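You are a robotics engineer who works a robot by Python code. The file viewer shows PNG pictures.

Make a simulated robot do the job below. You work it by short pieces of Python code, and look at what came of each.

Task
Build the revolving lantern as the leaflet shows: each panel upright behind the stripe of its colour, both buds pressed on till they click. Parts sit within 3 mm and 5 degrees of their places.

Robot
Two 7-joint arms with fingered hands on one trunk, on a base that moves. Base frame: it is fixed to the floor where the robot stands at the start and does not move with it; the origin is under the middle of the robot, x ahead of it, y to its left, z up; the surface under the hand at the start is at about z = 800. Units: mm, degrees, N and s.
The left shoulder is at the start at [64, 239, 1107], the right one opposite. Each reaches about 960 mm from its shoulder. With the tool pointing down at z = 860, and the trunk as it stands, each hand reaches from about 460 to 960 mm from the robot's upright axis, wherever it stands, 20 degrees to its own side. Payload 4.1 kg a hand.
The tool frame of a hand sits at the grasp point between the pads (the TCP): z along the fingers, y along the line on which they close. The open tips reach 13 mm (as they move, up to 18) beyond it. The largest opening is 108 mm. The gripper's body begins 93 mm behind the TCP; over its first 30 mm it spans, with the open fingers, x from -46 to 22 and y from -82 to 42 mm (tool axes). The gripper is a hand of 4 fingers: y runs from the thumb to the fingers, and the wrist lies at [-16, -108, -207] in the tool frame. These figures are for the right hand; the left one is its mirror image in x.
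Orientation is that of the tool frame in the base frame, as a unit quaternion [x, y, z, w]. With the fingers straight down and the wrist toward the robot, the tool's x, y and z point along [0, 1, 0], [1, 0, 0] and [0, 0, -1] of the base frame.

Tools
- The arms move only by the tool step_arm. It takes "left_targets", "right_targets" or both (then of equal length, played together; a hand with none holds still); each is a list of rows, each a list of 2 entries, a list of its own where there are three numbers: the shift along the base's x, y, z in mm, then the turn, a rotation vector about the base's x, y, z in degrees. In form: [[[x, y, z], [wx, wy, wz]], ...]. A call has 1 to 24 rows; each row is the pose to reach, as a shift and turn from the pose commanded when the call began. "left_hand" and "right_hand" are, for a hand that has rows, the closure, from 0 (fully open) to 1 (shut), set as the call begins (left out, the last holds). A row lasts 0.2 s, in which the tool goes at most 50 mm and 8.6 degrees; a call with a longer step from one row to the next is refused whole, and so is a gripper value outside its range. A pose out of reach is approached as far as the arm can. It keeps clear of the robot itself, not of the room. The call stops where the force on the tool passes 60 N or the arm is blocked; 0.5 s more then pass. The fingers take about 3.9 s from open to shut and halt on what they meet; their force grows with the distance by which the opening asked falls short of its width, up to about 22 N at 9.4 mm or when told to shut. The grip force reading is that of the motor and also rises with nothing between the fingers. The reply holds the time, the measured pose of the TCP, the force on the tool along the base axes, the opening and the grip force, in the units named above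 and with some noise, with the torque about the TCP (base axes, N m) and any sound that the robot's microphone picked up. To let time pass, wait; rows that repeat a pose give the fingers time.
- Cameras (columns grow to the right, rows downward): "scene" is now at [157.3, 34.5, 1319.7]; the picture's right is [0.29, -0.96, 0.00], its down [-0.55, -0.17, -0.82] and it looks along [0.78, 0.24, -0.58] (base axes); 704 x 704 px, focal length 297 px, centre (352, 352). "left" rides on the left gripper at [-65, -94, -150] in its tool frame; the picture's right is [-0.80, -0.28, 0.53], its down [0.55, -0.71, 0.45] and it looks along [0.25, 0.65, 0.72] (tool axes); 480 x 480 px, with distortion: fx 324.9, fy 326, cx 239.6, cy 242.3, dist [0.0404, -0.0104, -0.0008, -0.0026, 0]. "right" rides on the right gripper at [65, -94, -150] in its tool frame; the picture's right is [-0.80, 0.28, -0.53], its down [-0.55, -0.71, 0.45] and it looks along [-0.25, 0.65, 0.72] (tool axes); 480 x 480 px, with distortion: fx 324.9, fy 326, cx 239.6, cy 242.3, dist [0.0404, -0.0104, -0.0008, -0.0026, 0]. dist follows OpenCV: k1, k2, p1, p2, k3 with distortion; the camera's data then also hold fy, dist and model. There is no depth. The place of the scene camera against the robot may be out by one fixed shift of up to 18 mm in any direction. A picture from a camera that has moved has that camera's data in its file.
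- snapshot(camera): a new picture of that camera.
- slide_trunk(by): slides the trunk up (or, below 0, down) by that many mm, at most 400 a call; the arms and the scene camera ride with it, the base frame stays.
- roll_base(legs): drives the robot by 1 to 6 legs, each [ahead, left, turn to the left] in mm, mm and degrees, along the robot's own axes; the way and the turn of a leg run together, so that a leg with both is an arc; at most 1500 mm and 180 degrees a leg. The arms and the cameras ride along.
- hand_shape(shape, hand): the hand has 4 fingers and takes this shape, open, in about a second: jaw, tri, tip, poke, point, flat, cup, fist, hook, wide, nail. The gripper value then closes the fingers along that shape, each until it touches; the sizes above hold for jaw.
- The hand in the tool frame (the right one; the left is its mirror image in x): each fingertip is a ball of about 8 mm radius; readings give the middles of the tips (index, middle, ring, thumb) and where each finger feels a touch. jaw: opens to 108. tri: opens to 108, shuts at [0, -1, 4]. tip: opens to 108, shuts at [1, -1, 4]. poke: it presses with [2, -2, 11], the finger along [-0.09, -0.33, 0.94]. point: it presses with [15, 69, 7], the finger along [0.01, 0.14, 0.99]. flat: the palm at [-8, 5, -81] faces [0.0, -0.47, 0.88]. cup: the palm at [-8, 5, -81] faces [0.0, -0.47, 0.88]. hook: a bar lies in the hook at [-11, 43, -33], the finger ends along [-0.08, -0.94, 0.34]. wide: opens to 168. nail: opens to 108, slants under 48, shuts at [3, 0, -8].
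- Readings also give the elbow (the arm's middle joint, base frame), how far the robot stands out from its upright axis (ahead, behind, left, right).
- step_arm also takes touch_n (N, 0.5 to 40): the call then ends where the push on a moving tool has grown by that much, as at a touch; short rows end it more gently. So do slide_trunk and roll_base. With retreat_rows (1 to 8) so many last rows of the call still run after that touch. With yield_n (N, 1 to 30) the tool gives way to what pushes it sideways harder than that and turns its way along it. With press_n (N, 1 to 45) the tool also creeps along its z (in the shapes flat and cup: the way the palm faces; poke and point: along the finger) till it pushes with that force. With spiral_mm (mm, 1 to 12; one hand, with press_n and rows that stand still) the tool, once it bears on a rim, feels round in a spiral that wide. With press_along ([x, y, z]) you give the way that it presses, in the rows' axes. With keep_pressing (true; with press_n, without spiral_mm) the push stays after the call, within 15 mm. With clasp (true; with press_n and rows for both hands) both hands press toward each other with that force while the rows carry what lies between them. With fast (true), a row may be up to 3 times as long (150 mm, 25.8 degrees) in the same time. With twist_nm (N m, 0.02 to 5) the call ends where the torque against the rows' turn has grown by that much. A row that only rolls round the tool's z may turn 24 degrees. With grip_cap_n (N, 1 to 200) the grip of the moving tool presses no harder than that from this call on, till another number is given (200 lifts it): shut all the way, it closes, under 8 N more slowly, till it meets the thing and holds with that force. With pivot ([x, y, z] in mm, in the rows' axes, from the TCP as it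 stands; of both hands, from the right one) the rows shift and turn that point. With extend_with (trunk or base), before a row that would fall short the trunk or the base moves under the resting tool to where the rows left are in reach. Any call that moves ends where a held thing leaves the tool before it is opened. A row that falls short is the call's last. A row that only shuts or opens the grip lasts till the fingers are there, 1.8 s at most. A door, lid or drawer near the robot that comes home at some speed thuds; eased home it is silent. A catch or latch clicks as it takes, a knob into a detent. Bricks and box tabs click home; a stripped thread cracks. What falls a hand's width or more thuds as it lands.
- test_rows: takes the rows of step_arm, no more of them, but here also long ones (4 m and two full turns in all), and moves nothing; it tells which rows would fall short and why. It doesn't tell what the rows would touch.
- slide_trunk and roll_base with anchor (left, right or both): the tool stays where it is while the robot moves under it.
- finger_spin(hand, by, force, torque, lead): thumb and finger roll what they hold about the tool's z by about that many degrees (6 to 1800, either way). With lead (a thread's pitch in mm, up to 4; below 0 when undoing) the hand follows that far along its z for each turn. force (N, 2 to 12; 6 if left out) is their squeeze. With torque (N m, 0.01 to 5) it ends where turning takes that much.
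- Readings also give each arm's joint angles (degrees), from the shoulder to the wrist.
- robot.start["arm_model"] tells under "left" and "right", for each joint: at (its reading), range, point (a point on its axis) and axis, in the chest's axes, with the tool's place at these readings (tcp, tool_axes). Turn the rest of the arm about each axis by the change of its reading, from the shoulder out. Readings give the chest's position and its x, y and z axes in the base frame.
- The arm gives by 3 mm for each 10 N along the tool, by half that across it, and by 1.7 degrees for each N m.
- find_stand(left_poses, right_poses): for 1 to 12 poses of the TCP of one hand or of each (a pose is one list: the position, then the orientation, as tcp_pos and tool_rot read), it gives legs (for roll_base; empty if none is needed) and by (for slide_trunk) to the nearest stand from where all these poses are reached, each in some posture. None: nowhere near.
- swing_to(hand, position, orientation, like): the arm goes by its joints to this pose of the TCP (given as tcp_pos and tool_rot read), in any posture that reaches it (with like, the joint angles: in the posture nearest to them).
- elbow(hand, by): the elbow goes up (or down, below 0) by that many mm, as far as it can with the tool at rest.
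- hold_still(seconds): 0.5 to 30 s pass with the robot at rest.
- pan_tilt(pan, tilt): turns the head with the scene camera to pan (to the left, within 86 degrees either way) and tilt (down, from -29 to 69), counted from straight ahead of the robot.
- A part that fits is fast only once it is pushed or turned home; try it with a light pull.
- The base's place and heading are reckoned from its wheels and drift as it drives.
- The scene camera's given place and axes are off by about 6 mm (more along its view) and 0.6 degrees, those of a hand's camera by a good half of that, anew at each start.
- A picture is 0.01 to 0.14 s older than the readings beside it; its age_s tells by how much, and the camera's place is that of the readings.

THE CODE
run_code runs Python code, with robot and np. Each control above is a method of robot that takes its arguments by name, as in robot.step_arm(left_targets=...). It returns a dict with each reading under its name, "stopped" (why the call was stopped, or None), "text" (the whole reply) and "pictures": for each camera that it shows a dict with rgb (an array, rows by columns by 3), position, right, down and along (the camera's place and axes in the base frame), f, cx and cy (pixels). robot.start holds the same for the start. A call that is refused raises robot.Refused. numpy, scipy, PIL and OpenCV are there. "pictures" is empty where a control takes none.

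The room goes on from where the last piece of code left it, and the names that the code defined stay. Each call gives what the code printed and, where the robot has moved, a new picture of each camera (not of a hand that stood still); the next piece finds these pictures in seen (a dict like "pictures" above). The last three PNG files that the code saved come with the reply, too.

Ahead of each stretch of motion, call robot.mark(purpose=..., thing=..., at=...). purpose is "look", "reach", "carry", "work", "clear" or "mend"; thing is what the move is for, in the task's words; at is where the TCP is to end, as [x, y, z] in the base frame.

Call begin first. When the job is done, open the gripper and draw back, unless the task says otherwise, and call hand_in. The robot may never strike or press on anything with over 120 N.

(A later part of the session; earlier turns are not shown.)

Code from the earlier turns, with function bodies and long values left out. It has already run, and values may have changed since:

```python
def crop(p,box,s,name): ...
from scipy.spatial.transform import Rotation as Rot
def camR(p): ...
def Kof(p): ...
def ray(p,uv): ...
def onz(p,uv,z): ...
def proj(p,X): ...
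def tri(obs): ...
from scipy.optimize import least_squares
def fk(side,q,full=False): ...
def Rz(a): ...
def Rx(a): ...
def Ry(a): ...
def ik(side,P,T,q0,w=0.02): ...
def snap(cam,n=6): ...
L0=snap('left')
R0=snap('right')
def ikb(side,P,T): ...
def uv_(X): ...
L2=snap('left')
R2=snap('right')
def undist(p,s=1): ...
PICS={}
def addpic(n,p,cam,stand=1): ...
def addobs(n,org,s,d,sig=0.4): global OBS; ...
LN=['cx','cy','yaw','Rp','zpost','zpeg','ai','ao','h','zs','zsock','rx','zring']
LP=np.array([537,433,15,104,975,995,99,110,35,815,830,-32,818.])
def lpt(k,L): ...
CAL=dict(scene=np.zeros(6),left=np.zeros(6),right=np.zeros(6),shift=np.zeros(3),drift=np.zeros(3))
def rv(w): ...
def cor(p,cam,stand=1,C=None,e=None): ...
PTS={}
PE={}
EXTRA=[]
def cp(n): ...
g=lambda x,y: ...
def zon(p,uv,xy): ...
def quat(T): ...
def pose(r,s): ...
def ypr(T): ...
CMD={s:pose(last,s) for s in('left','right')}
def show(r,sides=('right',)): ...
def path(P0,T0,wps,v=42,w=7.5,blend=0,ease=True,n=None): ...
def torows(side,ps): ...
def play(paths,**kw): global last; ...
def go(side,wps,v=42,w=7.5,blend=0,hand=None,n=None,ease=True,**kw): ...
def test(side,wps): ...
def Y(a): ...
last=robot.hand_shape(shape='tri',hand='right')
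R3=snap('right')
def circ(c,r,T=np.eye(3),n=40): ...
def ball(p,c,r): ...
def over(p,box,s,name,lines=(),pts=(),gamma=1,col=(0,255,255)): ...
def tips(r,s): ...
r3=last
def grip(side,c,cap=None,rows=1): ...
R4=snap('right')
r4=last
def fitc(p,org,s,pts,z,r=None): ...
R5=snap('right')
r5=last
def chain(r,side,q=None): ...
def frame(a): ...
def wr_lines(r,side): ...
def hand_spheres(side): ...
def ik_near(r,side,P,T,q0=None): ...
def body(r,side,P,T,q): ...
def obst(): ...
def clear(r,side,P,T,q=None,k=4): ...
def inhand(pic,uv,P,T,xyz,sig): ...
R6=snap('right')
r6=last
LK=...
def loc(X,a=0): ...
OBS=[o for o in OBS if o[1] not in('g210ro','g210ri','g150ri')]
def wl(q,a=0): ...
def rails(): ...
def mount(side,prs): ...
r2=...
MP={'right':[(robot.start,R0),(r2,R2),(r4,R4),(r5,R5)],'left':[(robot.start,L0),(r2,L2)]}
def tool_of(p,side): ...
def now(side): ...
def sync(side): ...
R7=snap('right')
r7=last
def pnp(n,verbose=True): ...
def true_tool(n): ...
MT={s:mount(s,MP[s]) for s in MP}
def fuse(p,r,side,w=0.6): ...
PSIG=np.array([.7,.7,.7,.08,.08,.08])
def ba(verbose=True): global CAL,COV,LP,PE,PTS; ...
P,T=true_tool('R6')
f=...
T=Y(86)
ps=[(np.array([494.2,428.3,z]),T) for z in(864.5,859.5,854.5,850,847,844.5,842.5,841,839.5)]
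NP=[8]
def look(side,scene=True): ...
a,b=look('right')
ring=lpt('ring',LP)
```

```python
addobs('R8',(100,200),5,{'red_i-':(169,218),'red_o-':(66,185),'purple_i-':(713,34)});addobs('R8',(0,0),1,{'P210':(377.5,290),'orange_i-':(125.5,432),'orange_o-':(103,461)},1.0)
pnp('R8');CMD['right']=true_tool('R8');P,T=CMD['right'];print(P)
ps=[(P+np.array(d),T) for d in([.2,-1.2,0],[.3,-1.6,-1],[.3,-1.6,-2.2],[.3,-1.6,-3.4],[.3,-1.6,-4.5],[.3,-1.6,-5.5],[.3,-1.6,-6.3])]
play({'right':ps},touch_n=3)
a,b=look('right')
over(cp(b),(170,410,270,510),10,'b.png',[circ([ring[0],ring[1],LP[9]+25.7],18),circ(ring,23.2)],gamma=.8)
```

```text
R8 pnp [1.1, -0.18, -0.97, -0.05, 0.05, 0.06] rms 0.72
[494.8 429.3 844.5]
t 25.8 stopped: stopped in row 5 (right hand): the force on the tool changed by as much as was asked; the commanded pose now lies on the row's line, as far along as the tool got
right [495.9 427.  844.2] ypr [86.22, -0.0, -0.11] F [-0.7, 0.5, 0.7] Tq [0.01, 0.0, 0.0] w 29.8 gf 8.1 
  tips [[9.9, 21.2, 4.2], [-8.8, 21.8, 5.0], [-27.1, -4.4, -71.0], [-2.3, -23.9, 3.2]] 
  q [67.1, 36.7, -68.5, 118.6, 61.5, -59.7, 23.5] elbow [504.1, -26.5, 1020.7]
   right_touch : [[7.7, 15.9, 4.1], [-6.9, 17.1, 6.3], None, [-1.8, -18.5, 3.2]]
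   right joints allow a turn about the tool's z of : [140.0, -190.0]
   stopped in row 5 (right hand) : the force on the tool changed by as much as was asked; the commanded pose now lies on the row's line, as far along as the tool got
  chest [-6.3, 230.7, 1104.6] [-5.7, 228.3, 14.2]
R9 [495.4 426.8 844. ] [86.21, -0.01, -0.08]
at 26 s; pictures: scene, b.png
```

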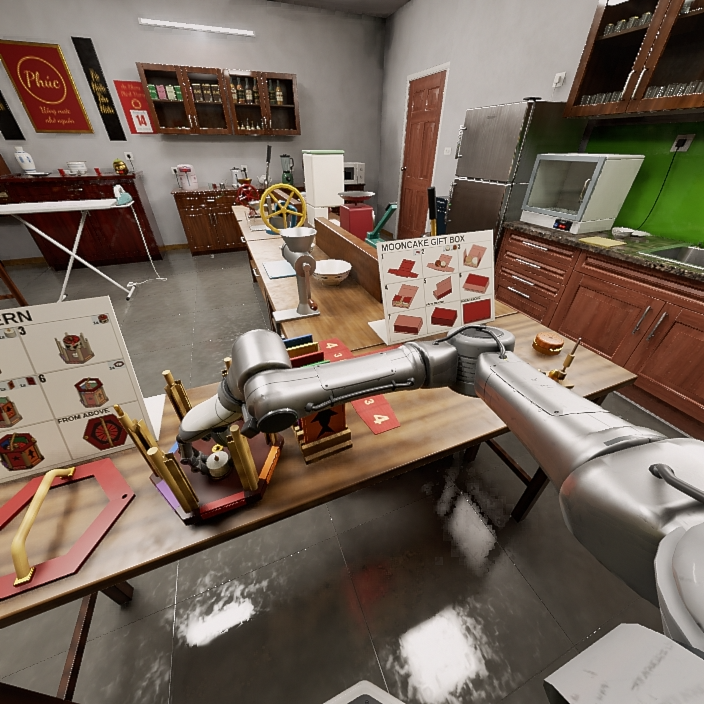

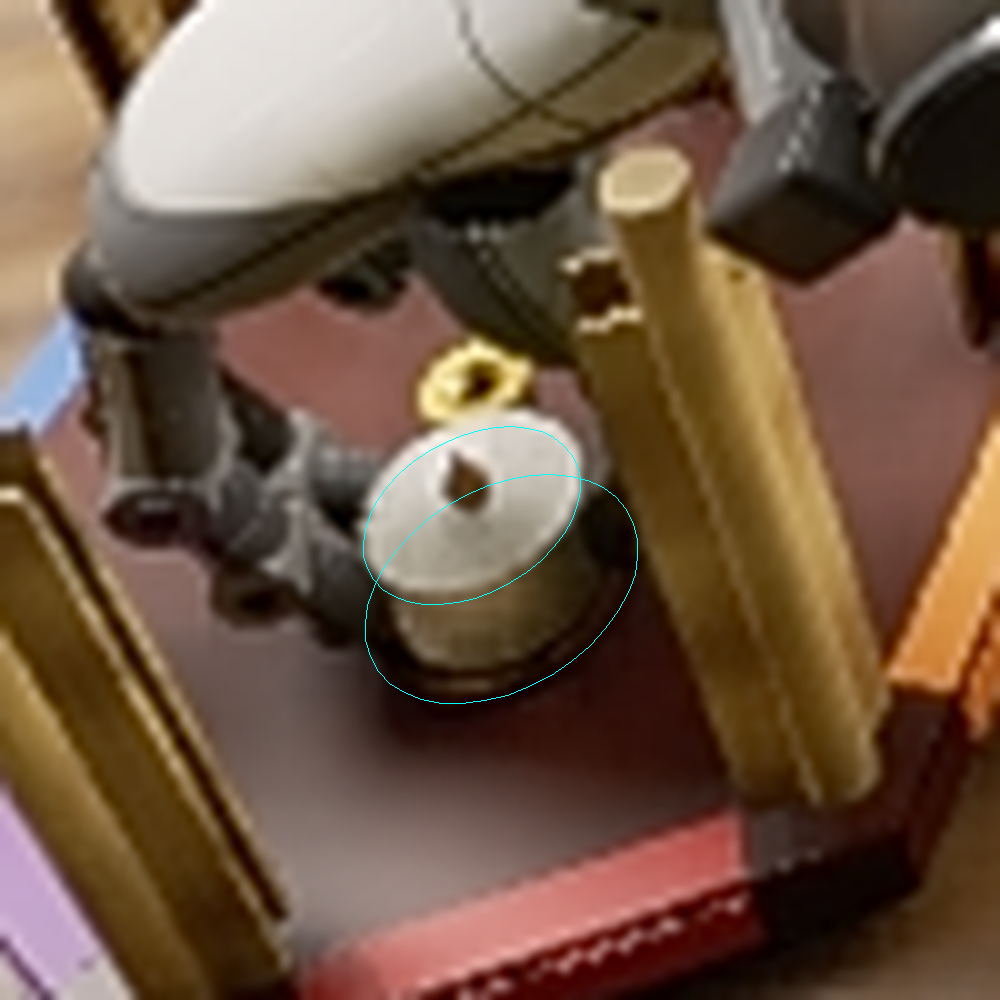

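```python
robot.mark(purpose="clear",thing="the candle",at=[495,427,1030])
grip('right',0.575)
a,b=look('right')
over(cp(b),(170,410,270,510),10,'b.png',[circ([ring[0],ring[1],LP[9]+25.7],18),circ(ring,23.2)],gamma=.8)
print(PTS['sleeve0'],PTS['sptip0'],PTS['bud2'])
```

```text
t 27.2 stopped: None
right [495.3 427.5 843.8] ypr [86.22, -0.0, -0.11] F [-1.2, -0.7, -0.3] Tq [0.0, 0.04, 0.0] w 47.1 gf 0.0 
  tips [[9.3, 30.8, 3.8], [-8.9, 30.5, 4.2], [-27.6, -7.9, -61.0], [-3.3, -31.5, 3.6]] 
  q [67.0, 36.7, -68.5, 118.8, 61.5, -59.7, 23.6] elbow [504.1, -26.5, 1020.7]
   left_mean force : [0.15, 0.03, -0.21]
   right_mean force : [-0.16, -0.17, 0.39]
   right joints allow a turn about the tool's z of : [140.0, -190.0]
  chest [-6.1, 230.7, 1104.6] [-5.6, 228.3, 14.2]
R10 [494.5 427.  844.1] [86.21, 0.02, -0.11]
[ 660.6 -380.8  885.6] [ 661.6 -382.5  931.8] [ 653.4 -350.1  847.1]
at 27 s; pictures: scene, right, b.png
```

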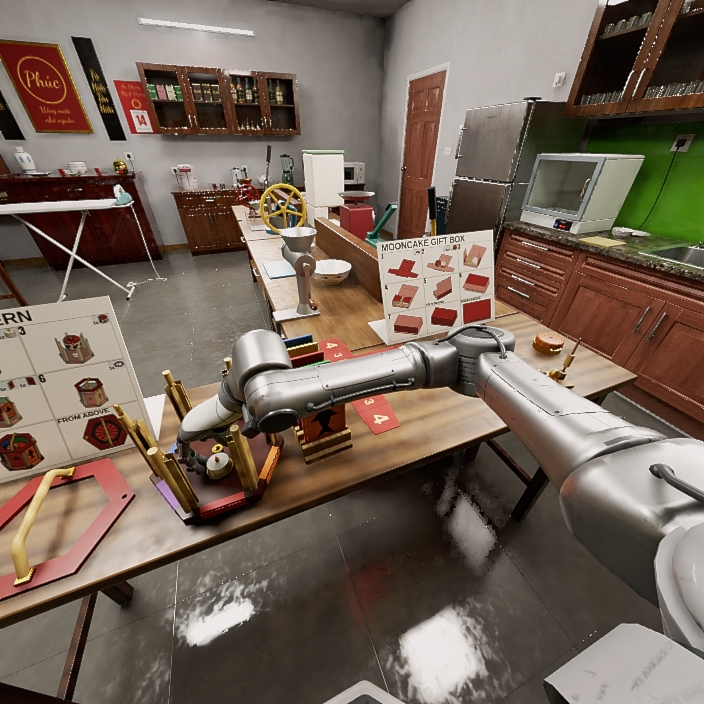

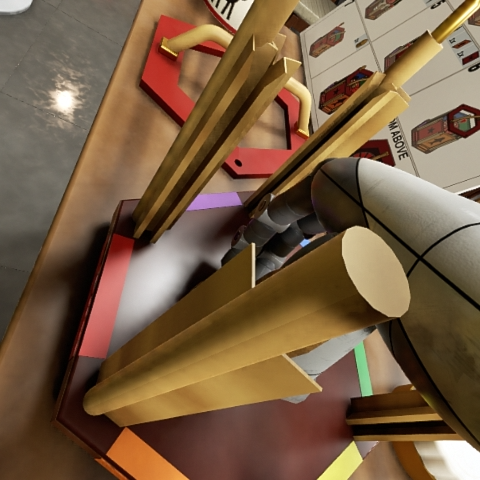

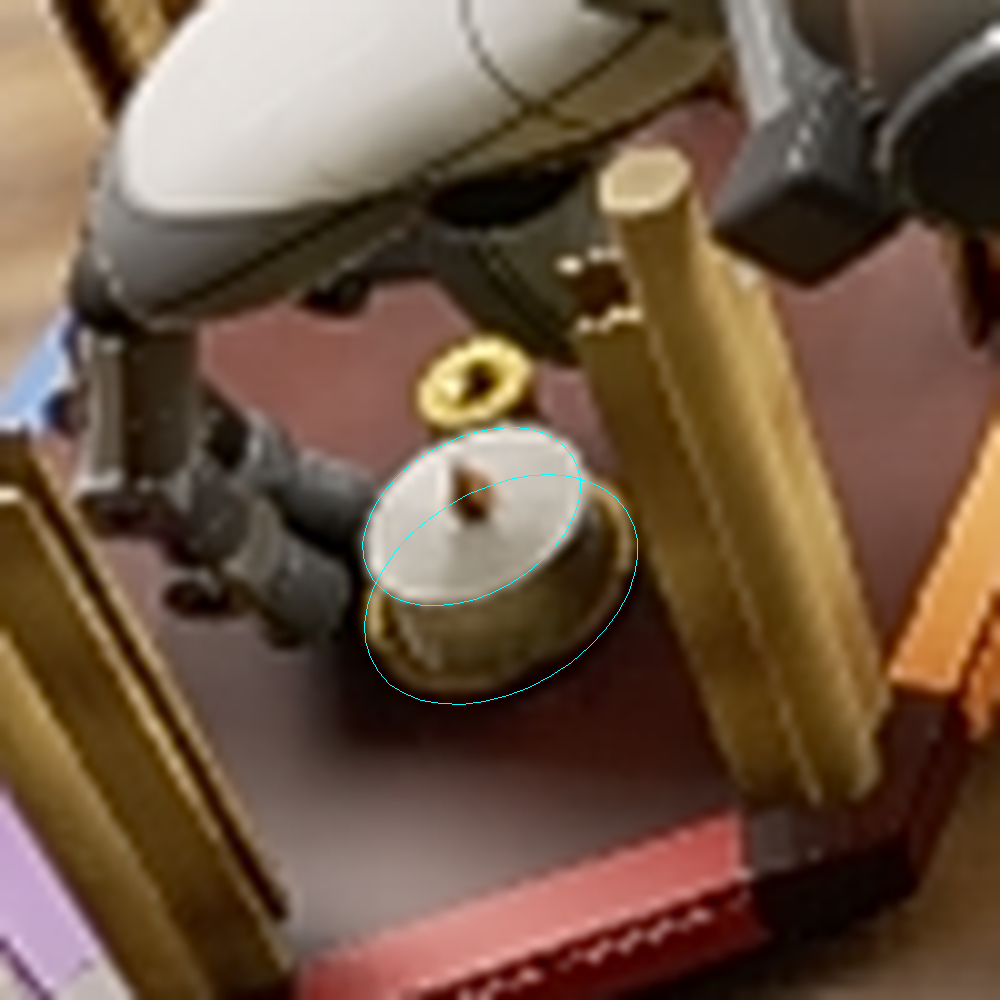

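```python
P0,T0=CMD['right']
robot.mark(purpose="reach",thing="the spindle",at=[660,-380,873])
wps=[(P0+[0,0,190],T0),([570,200,1045],Y(62)),([650,-300,1010],Y(5)),([661,-381,962],Y(0))]
ps=path(P0,T0,wps,46,8,22);print(len(ps),np.array([p[0] for p in ps[:8]]))
go('right',wps,blend=22,v=46,w=8)
a,b=look('right')
over(cp(a),(100,230,300,430),6,'a.png',pts=[PTS[k] for k in('sleeve0','sptip0','bud1','bud2','bdC')])
over(cp(b),(490,310,610,410),10,'b.png',pts=[PTS[k] for k in('sleeve0','sptip0','bud1','bud2','bdC')])
over(cp(b),(100,320,380,540),5,'c.png',pts=[lpt(k,LP) for k in LK])
```

```text
24 [[ 494.5  427.   868.9]
 [ 494.5  427.   914. ]
 [ 494.5  427.   959. ]
 [ 494.8  426.2 1003.3]
 [ 500.3  409.7 1031.7]
 [ 513.5  370.1 1036.8]
 [ 527.6  327.4 1038.9]
 [ 541.9  284.6 1041. ]]
t 33.2 stopped: None
right [ 660.5 -380.6  961.8] ypr [0.32, 0.16, 0.0] F [0.1, 0.7, 0.1] Tq [0.0, -0.01, 0.0] w 47.0 gf 0.0 
  tips [[9.3, 30.8, 3.8], [-8.9, 30.5, 4.2], [-27.1, -7.8, -60.2], [-3.3, -31.5, 3.6]] 
  q [40.7, 113.2, -58.7, 91.3, 107.7, -37.4, 7.2] elbow [222.5, -329.7, 1241.7]
   right joints allow a turn about the tool's z of : [160.0, -70.0]
  chest [-7.2, 226.3, 1105.5] [-5.7, 228.3, 14.2]
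R11 [ 660.5 -381.   961.6] [0.32, 0.2, -0.03]
at 33 s; pictures: scene, right, a.png, b.png, c.png
```

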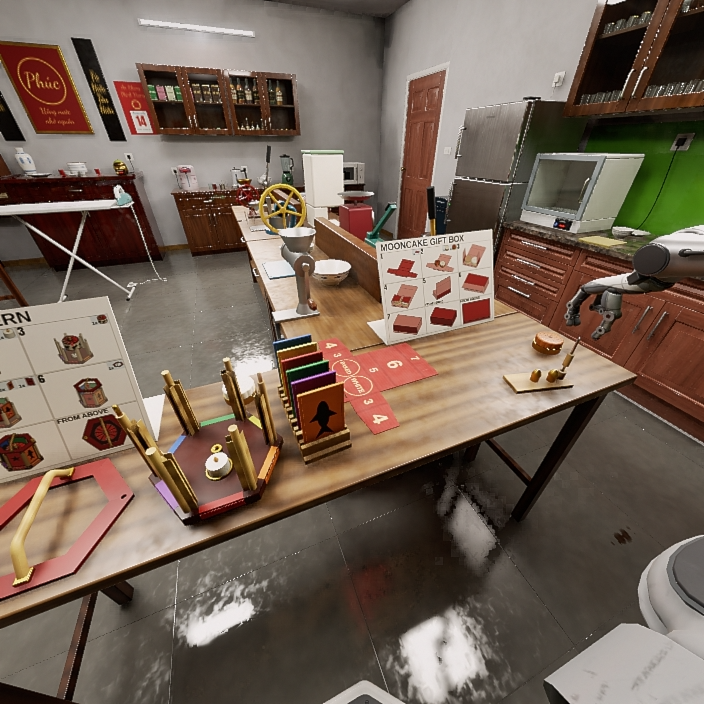

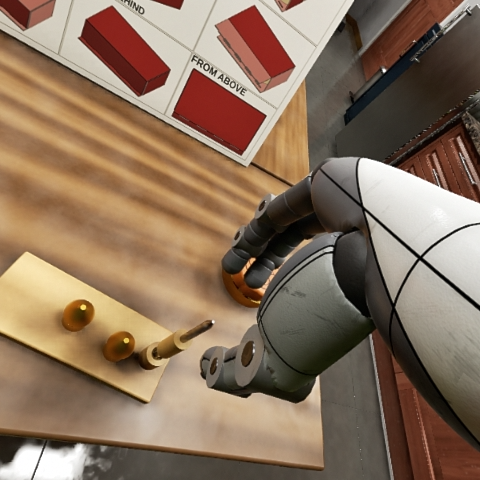

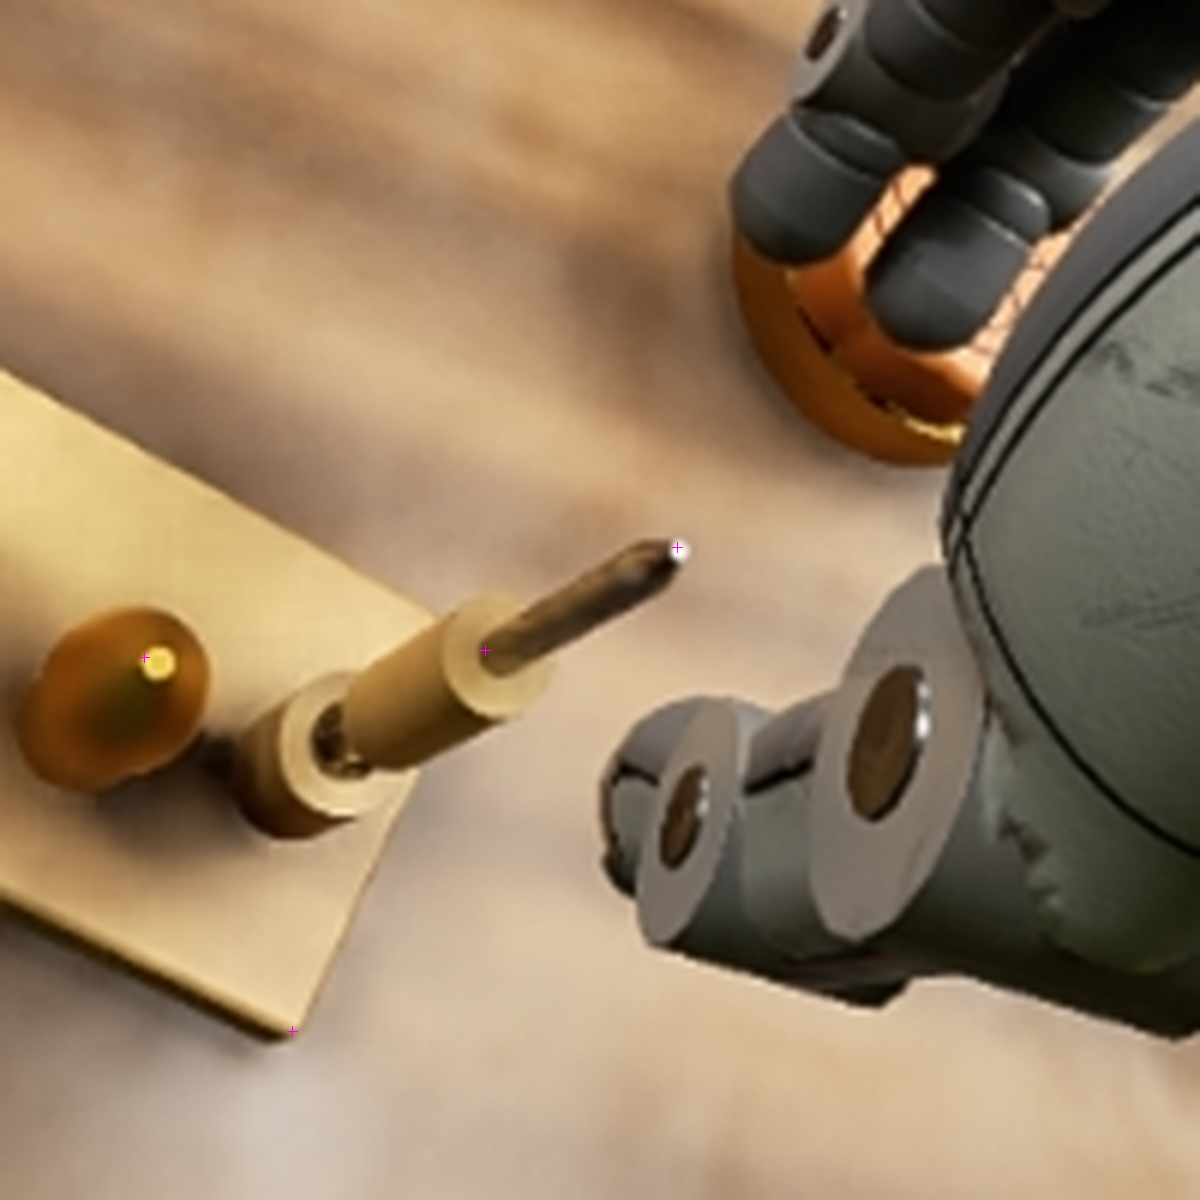

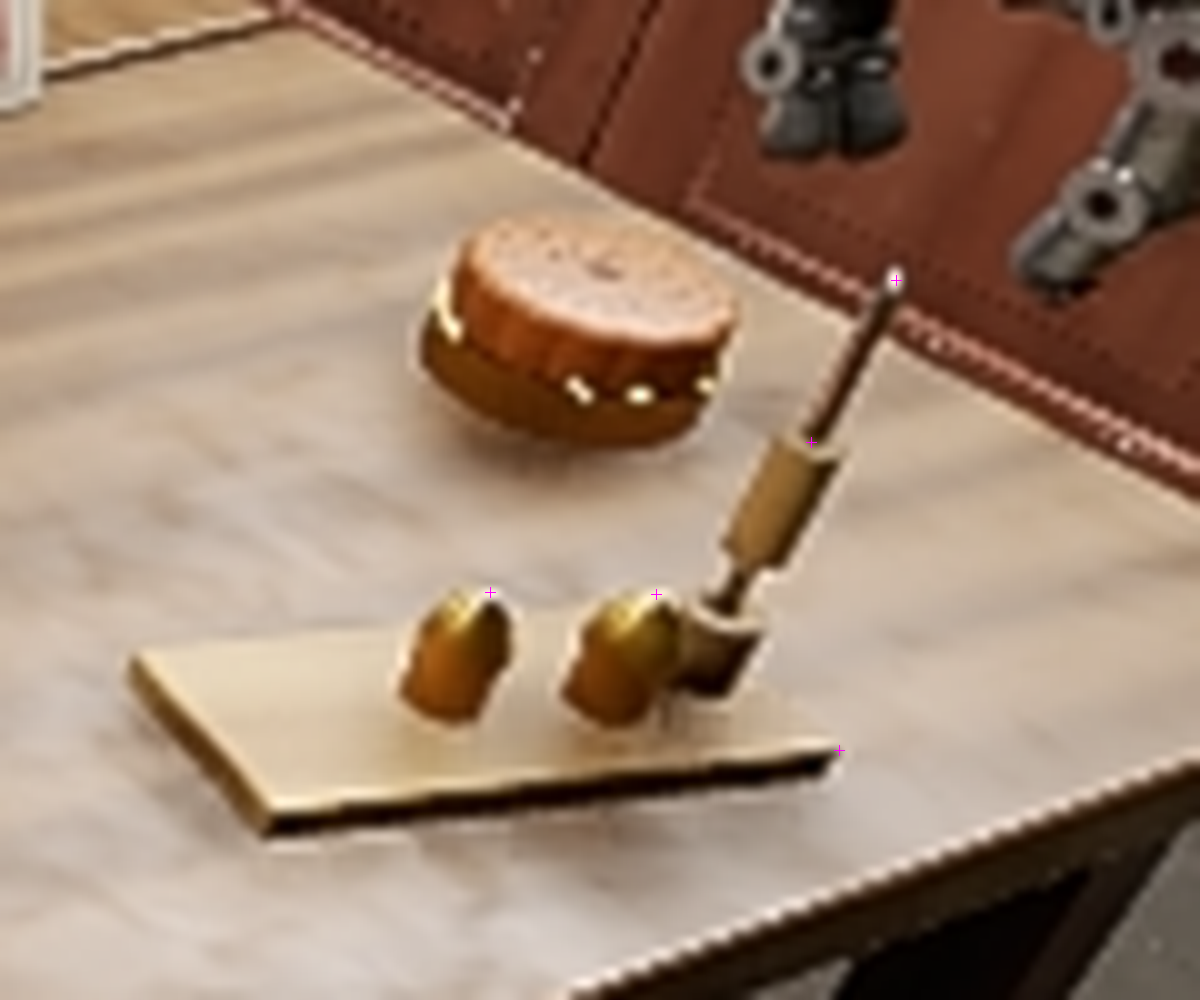

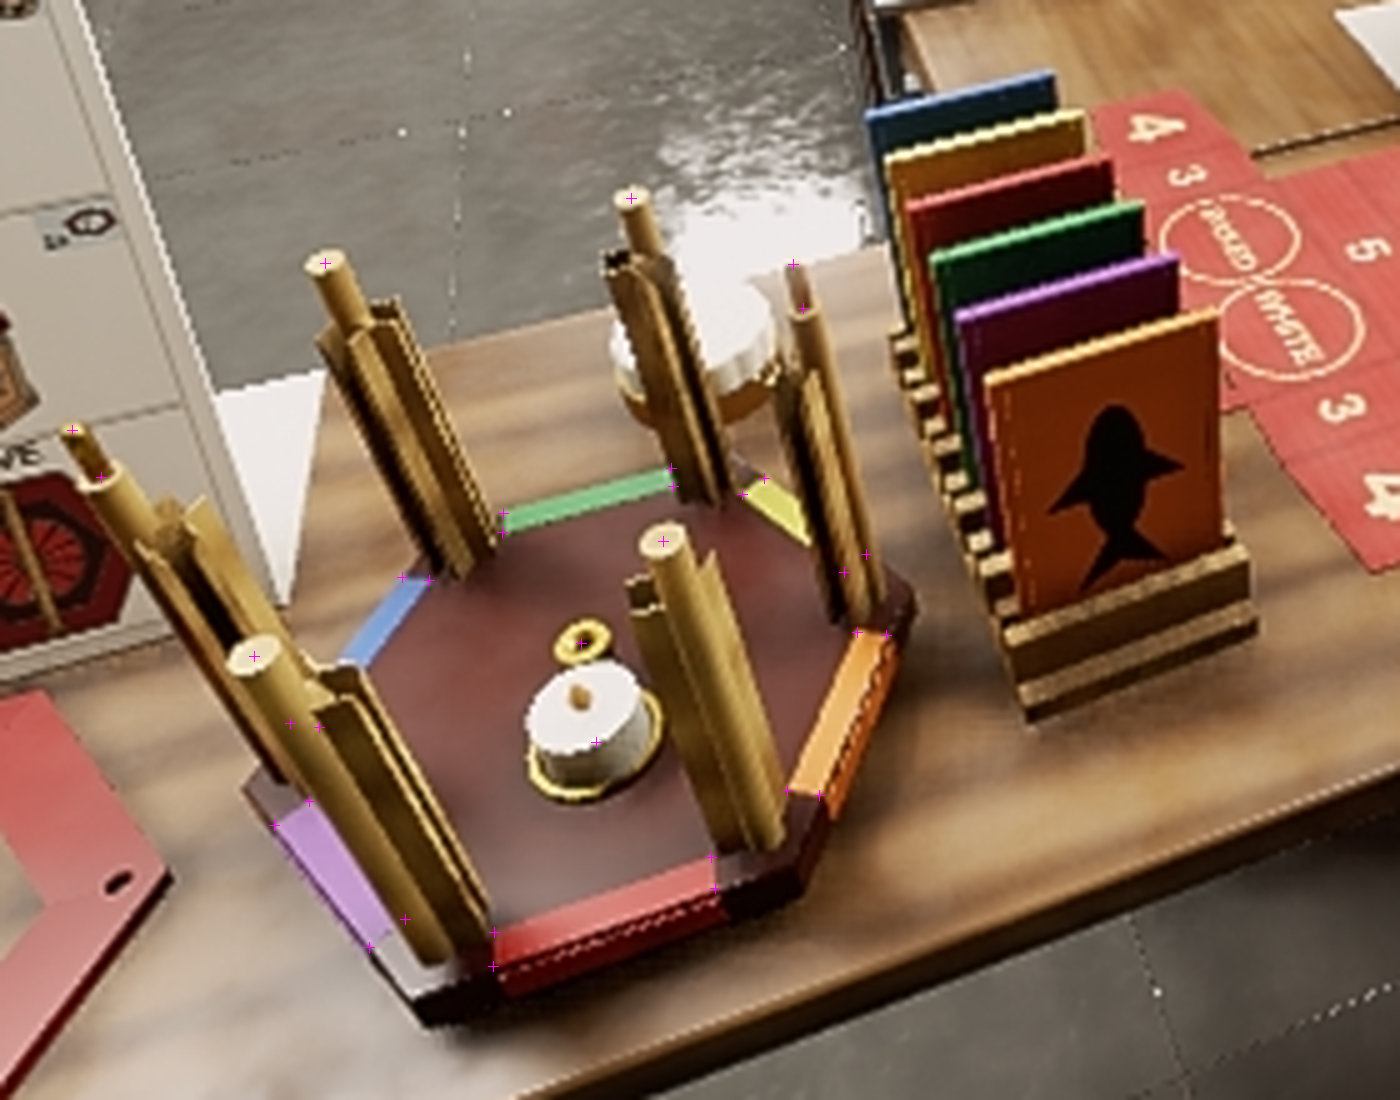

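```python
addobs('R11',(100,230),6,{'sleeve0':(498,657),'sptip0':(680,550),'bud2':(158,662),'bdC':(293,1033),'holder':(345,746)})
addobs('S11',(490,310),10,{'sleeve0':(810,444),'sptip0':(896,277),'holder':(726,612),'bdA':(136,656),'bdB':(272,812)})
addobs('S0',(545,400),9,{'holder':(888,435)})
g_=PICS['R11']['p']['rgb'].astype(float).sum(2)[302:315,77:90];w=np.clip(g_-g_.max()*.75,0,None);yy,xx=np.mgrid[302:315,77:90]
b1=((w*xx).sum()/w.sum()+.5,(w*yy).sum()/w.sum()+.5);print(b1);addobs('R11',(0,0),1,{'bud1':b1})
OBS=[(o if not(o[0][0]=='S' and o[1] in('bud1','bud2')) else (o[0],o[1],o[2],1.0)) for o in OBS]
ba(['R11','S11','R3','R4'])
for k in('holder','sleeve0','sptip0','bud1','bud2','bdC'):print(k,PTS[k])
c=cp('R11');print(fitc(c,(100,230),6,[(442,655),(495,594),(556,665),(497,719)],PTS['sleeve0'][2]))
print(zon(cp('S11'),(490+75.2,310+55.2),PTS['sleeve0']))
```

```text
(np.float64(83.39084441115897), np.float64(307.44401797416214))
R3 6 rms 0.17 [-0.0, 0.09, 0.02, 0.03, 0.0, 0.0] []
R4 5 rms 0.15 [-0.08, -0.05, -0.26, -0.0, 0.01, 0.03] []
R11 6 rms 0.09 [0.06, 0.2, 0.0, 0.0, -0.0, 0.01] []
S11 5 rms 0.13 [-0.02, -0.0, -0.03, 0.01, 0.0, -0.01] []
scene [-2.71, 1.53, 3.22, 0.17, 0.02, 0.16] [1.24, 3.23, 2.56, 0.08, 0.1, 0.07]
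left [0.89, 3.25, -3.33, -0.0, 0.15, 0.15] [1.37, 1.36, 1.71, 0.11, 0.1, 0.11]
right [1.12, -0.1, -1.84, -0.09, 0.01, -0.01] [0.8, 0.79, 1.31, 0.08, 0.08, 0.09]
{'cx': (525.52, 0.71), 'cy': (436.03, 0.69), 'yaw': (14.08, 0.11), 'Rp': (103.34, 0.22), 'zpost': (975.18, 1.5), 'zpeg': (994.57, 1.51), 'ai': (90.56, 0.2), 'ao': (102.33, 0.23), 'h': (34.12, 0.09), 'zs': (824.14, 1.62), 'zsock': (845.29, 1.71), 'rx': (-32.8, 0.51), 'zring': (828.63, 1.98)}
holder [ 661.1 -383.   830.3]
sleeve0 [ 661.4 -382.8  883.8]
sptip0 [ 661.5 -382.7  931.8]
bud1 [ 660.5 -310.9  845.8]
bud2 [ 654.2 -351.8  845.5]
bdC [ 630.5 -399.8  808.9]
(array([ 661.7, -383.1,  883.8]), np.float64(7.61), array([500.1, 655.6]), np.float64(0.02))
[ 661.9 -382.4  849.8]
at 33 s; pictures: none, as the robot has not moved
```

```python
CMD['right']=true_tool('R11');T=Y(0)
go('right',[([660.3,-382.9,873],T)],v=22,hand=0.70)
a,b=look('right',True);P,T=CMD['right']
over(cp(a),(160,240,320,400),7,'a.png',[circ(P+T@[0,1.1,z],7.5) for z in(-11,23)],pts=[PTS[k] for k in('sleeve0','sptip0','bud1','bud2','bdC')])
```

```text
t 34.7 stopped: None
right [ 660.3 -382.1  874.2] ypr [-0.08, -0.24, 0.08] F [-0.5, -0.1, 1.2] Tq [-0.02, 0.01, 0.03] w 34.5 gf 0.1 
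  tips [[9.1, 24.2, 4.5], [-8.3, 22.9, 3.8], [-27.1, -7.8, -60.2], [-2.7, -25.8, 3.6]] 
  q [34.5, 108.8, -63.2, 92.3, 101.3, -25.6, 12.4] elbow [237.8, -335.7, 1216.8]
   right joints allow a turn about the tool's z of : [0.0, 0.0]
  chest [-7.2, 226.2, 1105.5] [-5.7, 228.3, 14.2]
R12 [ 659.8 -381.9  874.3] [-0.15, -0.14, -0.01]
at 35 s; pictures: scene, right, a.png
```

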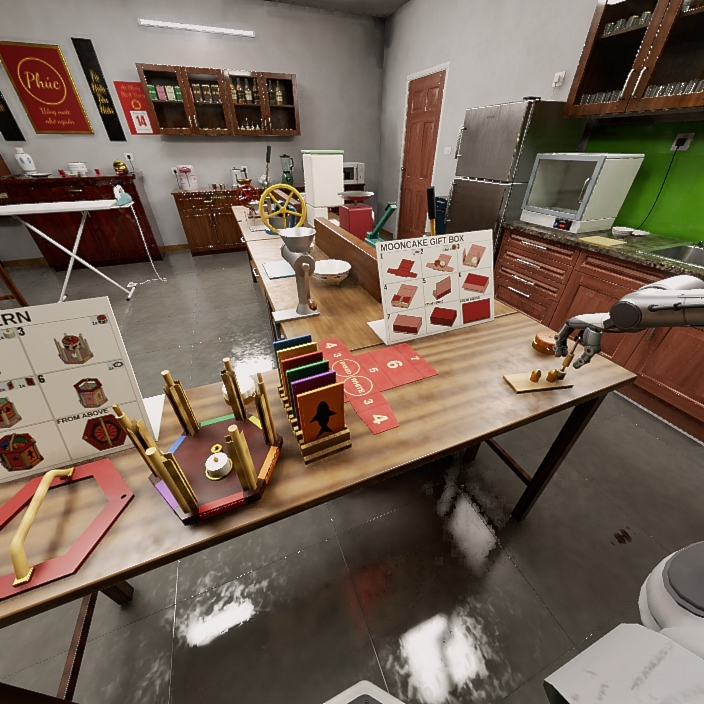

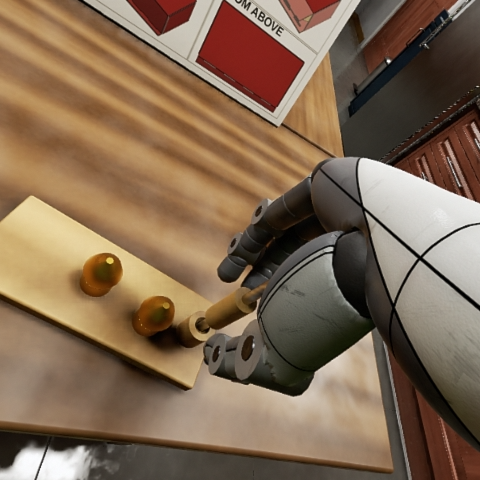

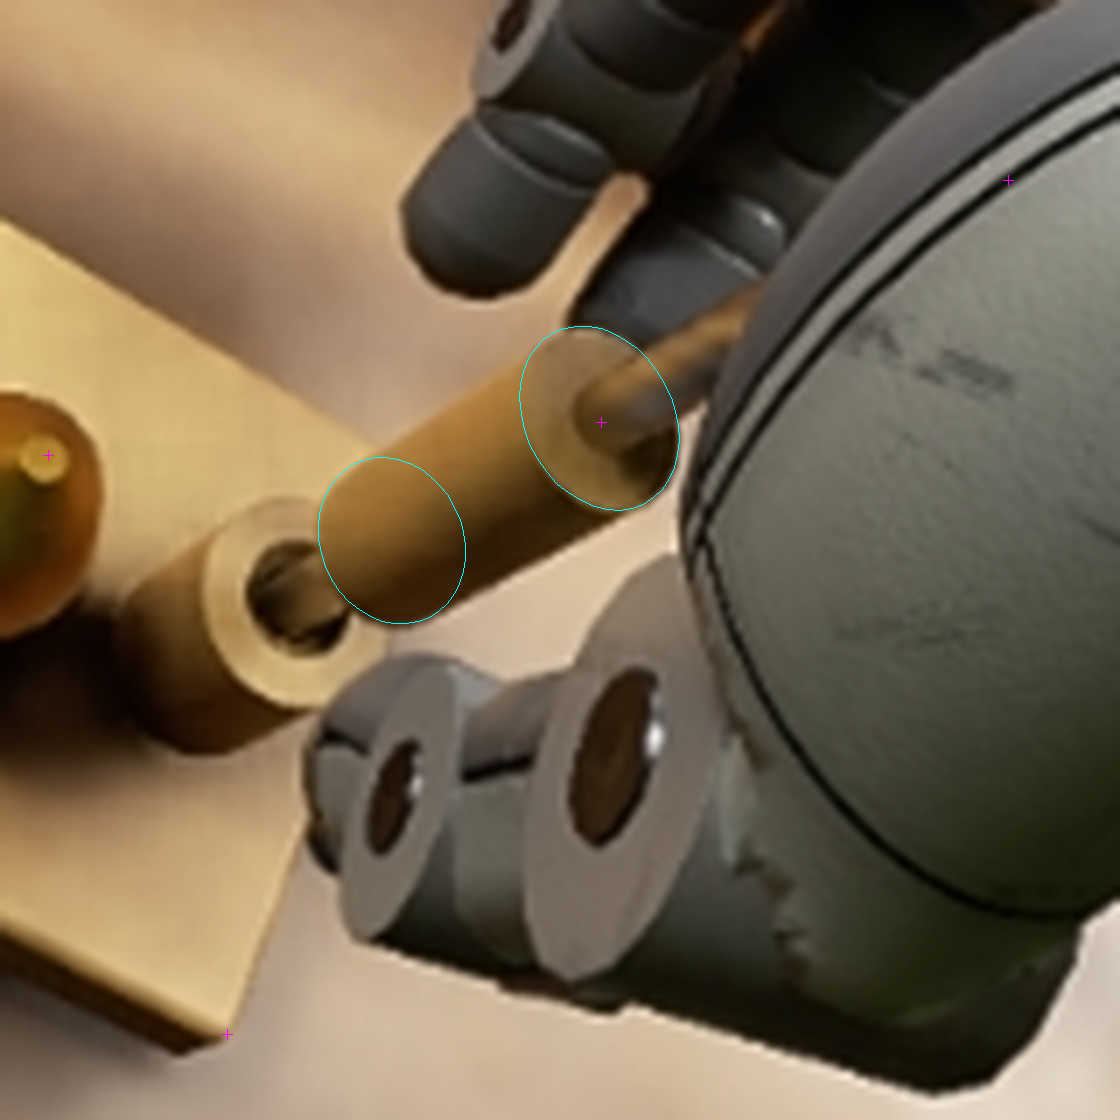

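```python
addobs('R12',(160,240),7,{'sleeve0':(599,420),'bud2':(44,459),'bdC':(226,1037),'holder':(298,603)})
grip('right',1.0,cap=8,rows=2)
a,b=look('right',True);P,T=CMD['right']
over(cp(a),(160,240,320,400),7,'a.png',[circ(P+T@[0,1.1,z],7.5) for z in(-10,24)],pts=[PTS[k] for k in('sleeve0','sptip0','bud1','bud2','bdC')])
over(cp(b),(490,310,610,410),10,'b.png',pts=[PTS[k] for k in('sleeve0','sptip0','bud1','bud2','bdC')])
```

```text
t 37.0 stopped: None
right [ 660.6 -382.1  874. ] ypr [-0.08, -0.16, 0.0] F [-0.2, 0.2, -0.1] Tq [0.02, 0.01, 0.0] w 5.2 gf 8.3 
  tips [[9.2, 8.4, 4.9], [-8.2, 8.9, 4.1], [-26.7, -7.1, -67.7], [-0.3, -12.6, 3.5]] 
  q [34.5, 108.8, -63.2, 92.3, 101.1, -25.6, 12.5] elbow [237.8, -335.7, 1216.8]
   left_mean force : [-0.08, 0.09, -0.21]
   right_mean force : [0.13, -0.06, 0.1]
   right_touch : [[4.9, 5.8, 5.0], [-5.1, 6.4, 5.0], None, [0.3, -7.8, 2.8]]
   right joints allow a turn about the tool's z of : [0.0, 0.0]
  chest [-7.1, 226.2, 1105.5] [-5.7, 228.3, 14.2]
R13 [ 660.  -381.9  874.1] [-0.15, -0.1, -0.07]
at 37 s; pictures: scene, right, a.png, b.png
```

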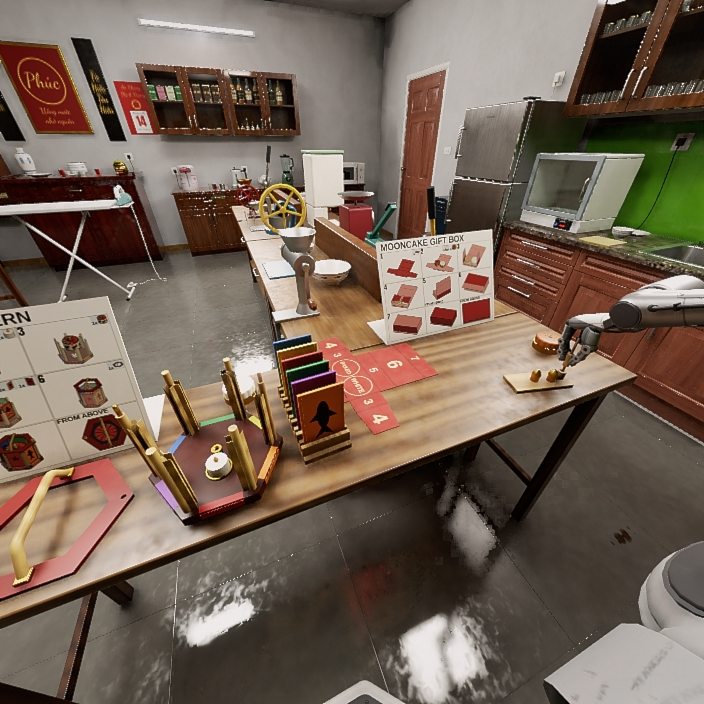

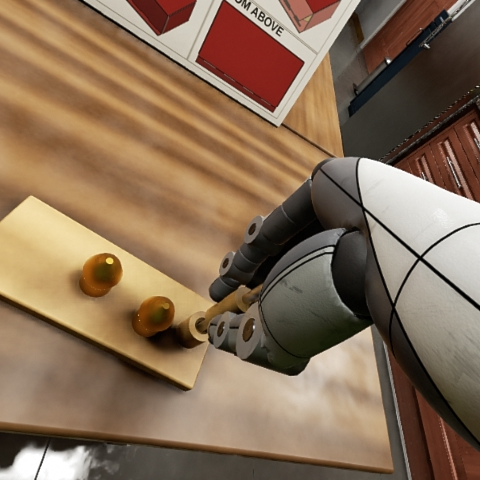

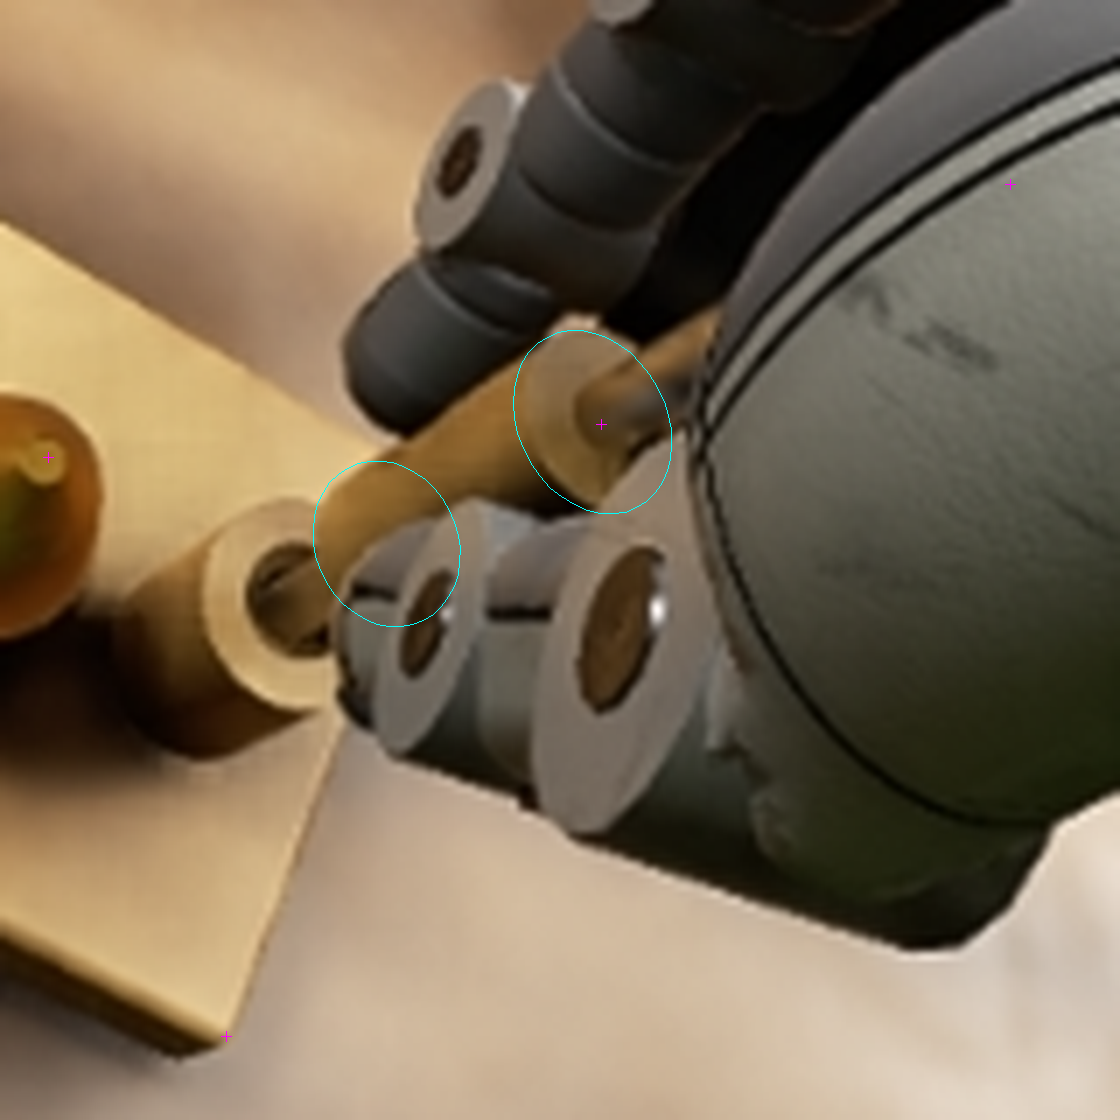

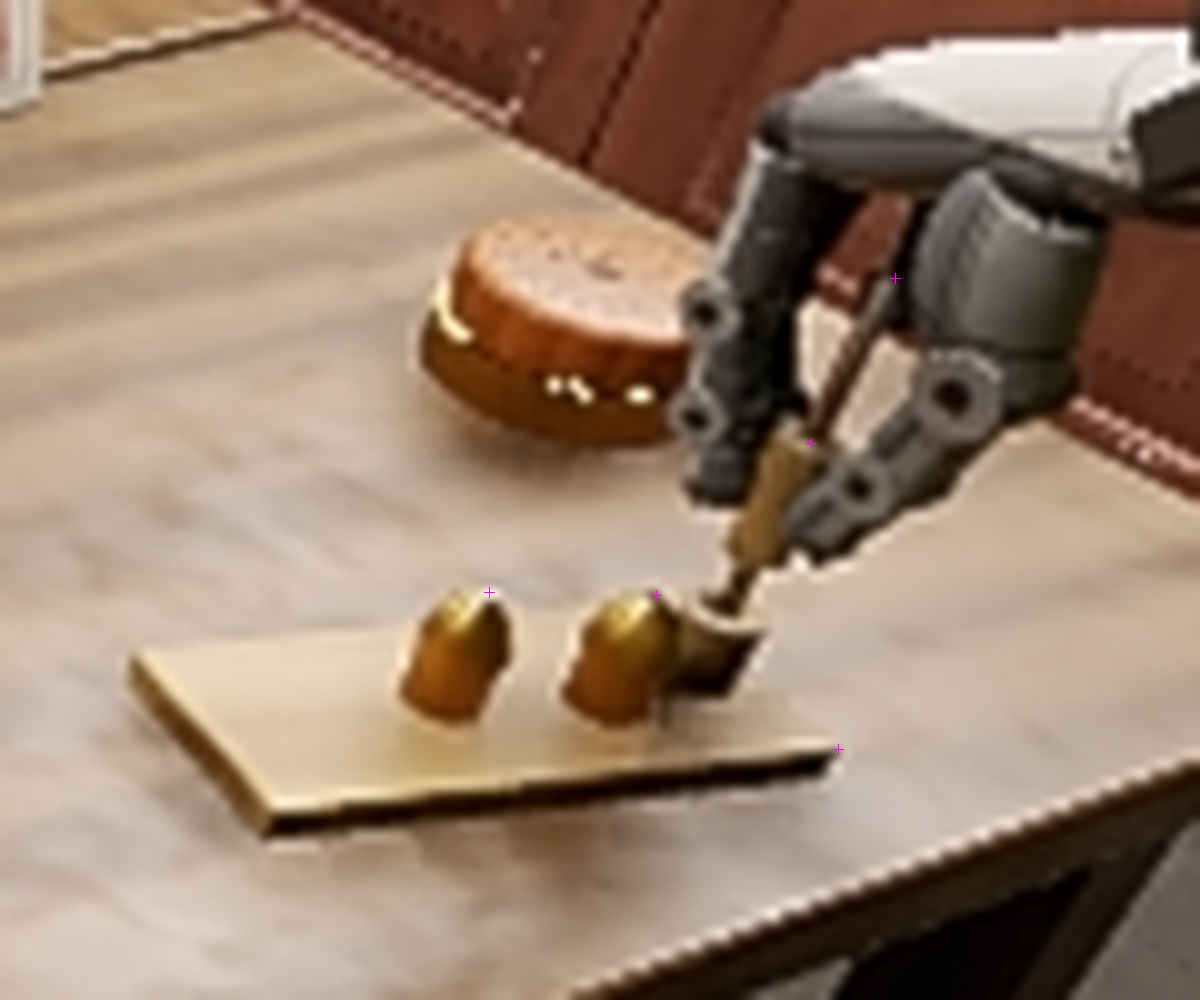

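```python
P0,T0=CMD['right'];T=Y(LP[2]+88);C0=lpt('sock',LP)
print(clear(r7,'right',[C0[0],C0[1],886],T,None,5))
robot.mark(purpose="carry",thing="the spindle",at=[C0[0],C0[1],889])
ps=[(P0+[0,0,z],T0) for z in(7,18,34)]
ps+=path(P0+[0,0,34],T0,[(P0+[0,0,90],T0),([640,-200,1050],Y(20)),([570,200,1088],Y(75)),([C0[0],C0[1],1088],T),([C0[0],C0[1],940],T)],46,8,18)
print(len(ps));test('right',[ps[i] for i in range(0,len(ps),3)]+[ps[-1]])
print(np.array([p[0] for p in ps[-9:]]))
```

```text
[('thb', 'G270', 19), ('fl75', 'pegR', 21), ('fl55', 'pegR', 24), ('fl90', 'pegR', 24), ('palm', 'G30', 31)]
28
every row is in reach
right fingertips at the last pose, as now bent (base frame): [[515.0, 442.0, 934.0], [533.0, 446.0, 935.0], [554.0, 434.0, 1007.0], [529.0, 423.0, 936.0]]
[[ 558.1  262.9 1088. ]
 [ 550.   306.2 1088. ]
 [ 541.8  349.6 1088. ]
 [ 533.7  392.9 1088. ]
 [ 526.8  429.1 1080.7]
 [ 525.5  436.  1043.6]
 [ 525.5  436.   999.5]
 [ 525.5  436.   955.4]
 [ 525.5  436.   940. ]]
at 37 s; pictures: scene
```

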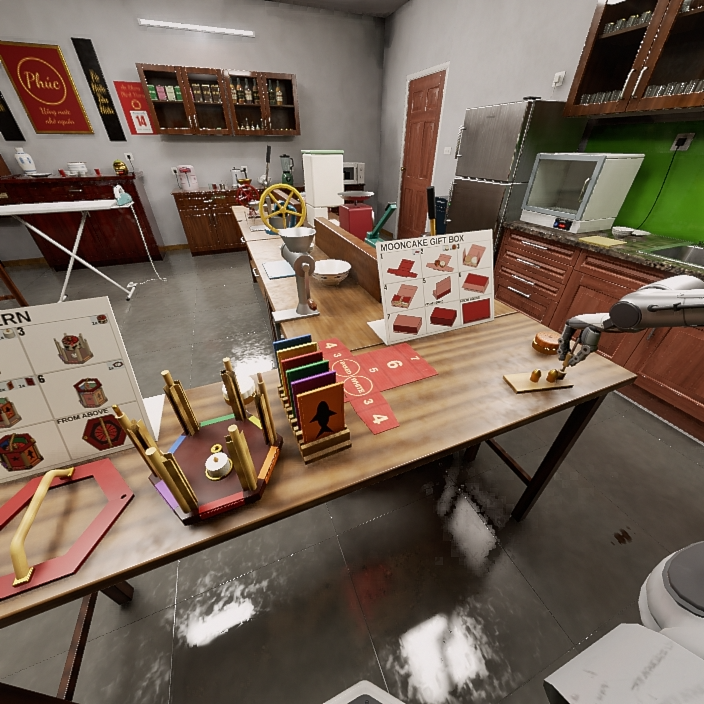

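```python
r=play({'right':[(P0+[0,0,z],T0) for z in(7,18,34,58)]})
if not r['stopped'] and r['right_finger_force']>3:
    ps=path(P0+[0,0,58],T0,[(P0+[0,0,90],T0),([640,-200,1050],Y(20)),([570,200,1088],Y(75)),([C0[0],C0[1],1088],T),([C0[0],C0[1],935],T)],46,8,18,n=24)
    play({'right':ps})
a,b=look('right',True);P,T=CMD['right']
ax=[np.array([P+T@[0,1.1,z] for z in(-58,65)])]
over(cp(a),(0,150,330,480),4,'a.png',ax,pts=[lpt(k,LP) for k in LK])
over(cp(b),(150,350,270,490),9,'b.png',ax,pts=[lpt(k,LP) for k in LK],gamma=.8)
```

```text
t 38.3 stopped: None
right [ 659.8 -381.8  932.5] ypr [-0.08, -0.16, 0.0] F [0.7, 0.8, -0.2] Tq [0.01, -0.01, -0.02] w 4.8 gf 7.7 
  tips [[9.2, 8.4, 4.9], [-8.2, 8.9, 4.1], [-27.6, -4.3, -71.7], [-0.3, -12.6, 3.5]] 
  q [37.4, 112.2, -59.6, 92.2, 105.7, -32.6, 9.3] elbow [227.9, -333.3, 1234.5]
   right_touch : [[4.9, 6.3, 5.1], [-4.2, 5.6, 4.8], None, [-0.7, -6.3, 2.5]]
   right joints allow a turn about the tool's z of : [170.0, -70.0]
  chest [-7.3, 226.4, 1105.4] [-5.7, 228.3, 14.2]
t 44.4 stopped: None
right [526.1 435.  934.6] ypr [101.93, -0.15, 0.33] F [1.0, -0.1, -0.2] Tq [0.0, -0.02, 0.0] w 4.9 gf 8.1 
  tips [[10.3, 7.8, 5.2], [-8.2, 8.9, 4.1], [-27.6, -4.3, -71.7], [-0.2, -14.2, 3.4]] 
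  q [76.2, 36.8, -58.8, 108.6, 89.0, -64.7, -3.2] elbow [521.4, -2.7, 1081.2]
   right_touch : [[4.8, 5.5, 5.0], [-5.1, 6.2, 3.4], None, [0.1, -6.7, 3.4]]
   right joints allow a turn about the tool's z of : [180.0, -170.0]
  chest [-6.4, 228.9, 1101.8] [-5.7, 228.3, 14.2]
R14 [526.  435.2 934.9] [101.88, -0.15, 0.36]
at 44 s; pictures: scene, right, a.png, b.png
```

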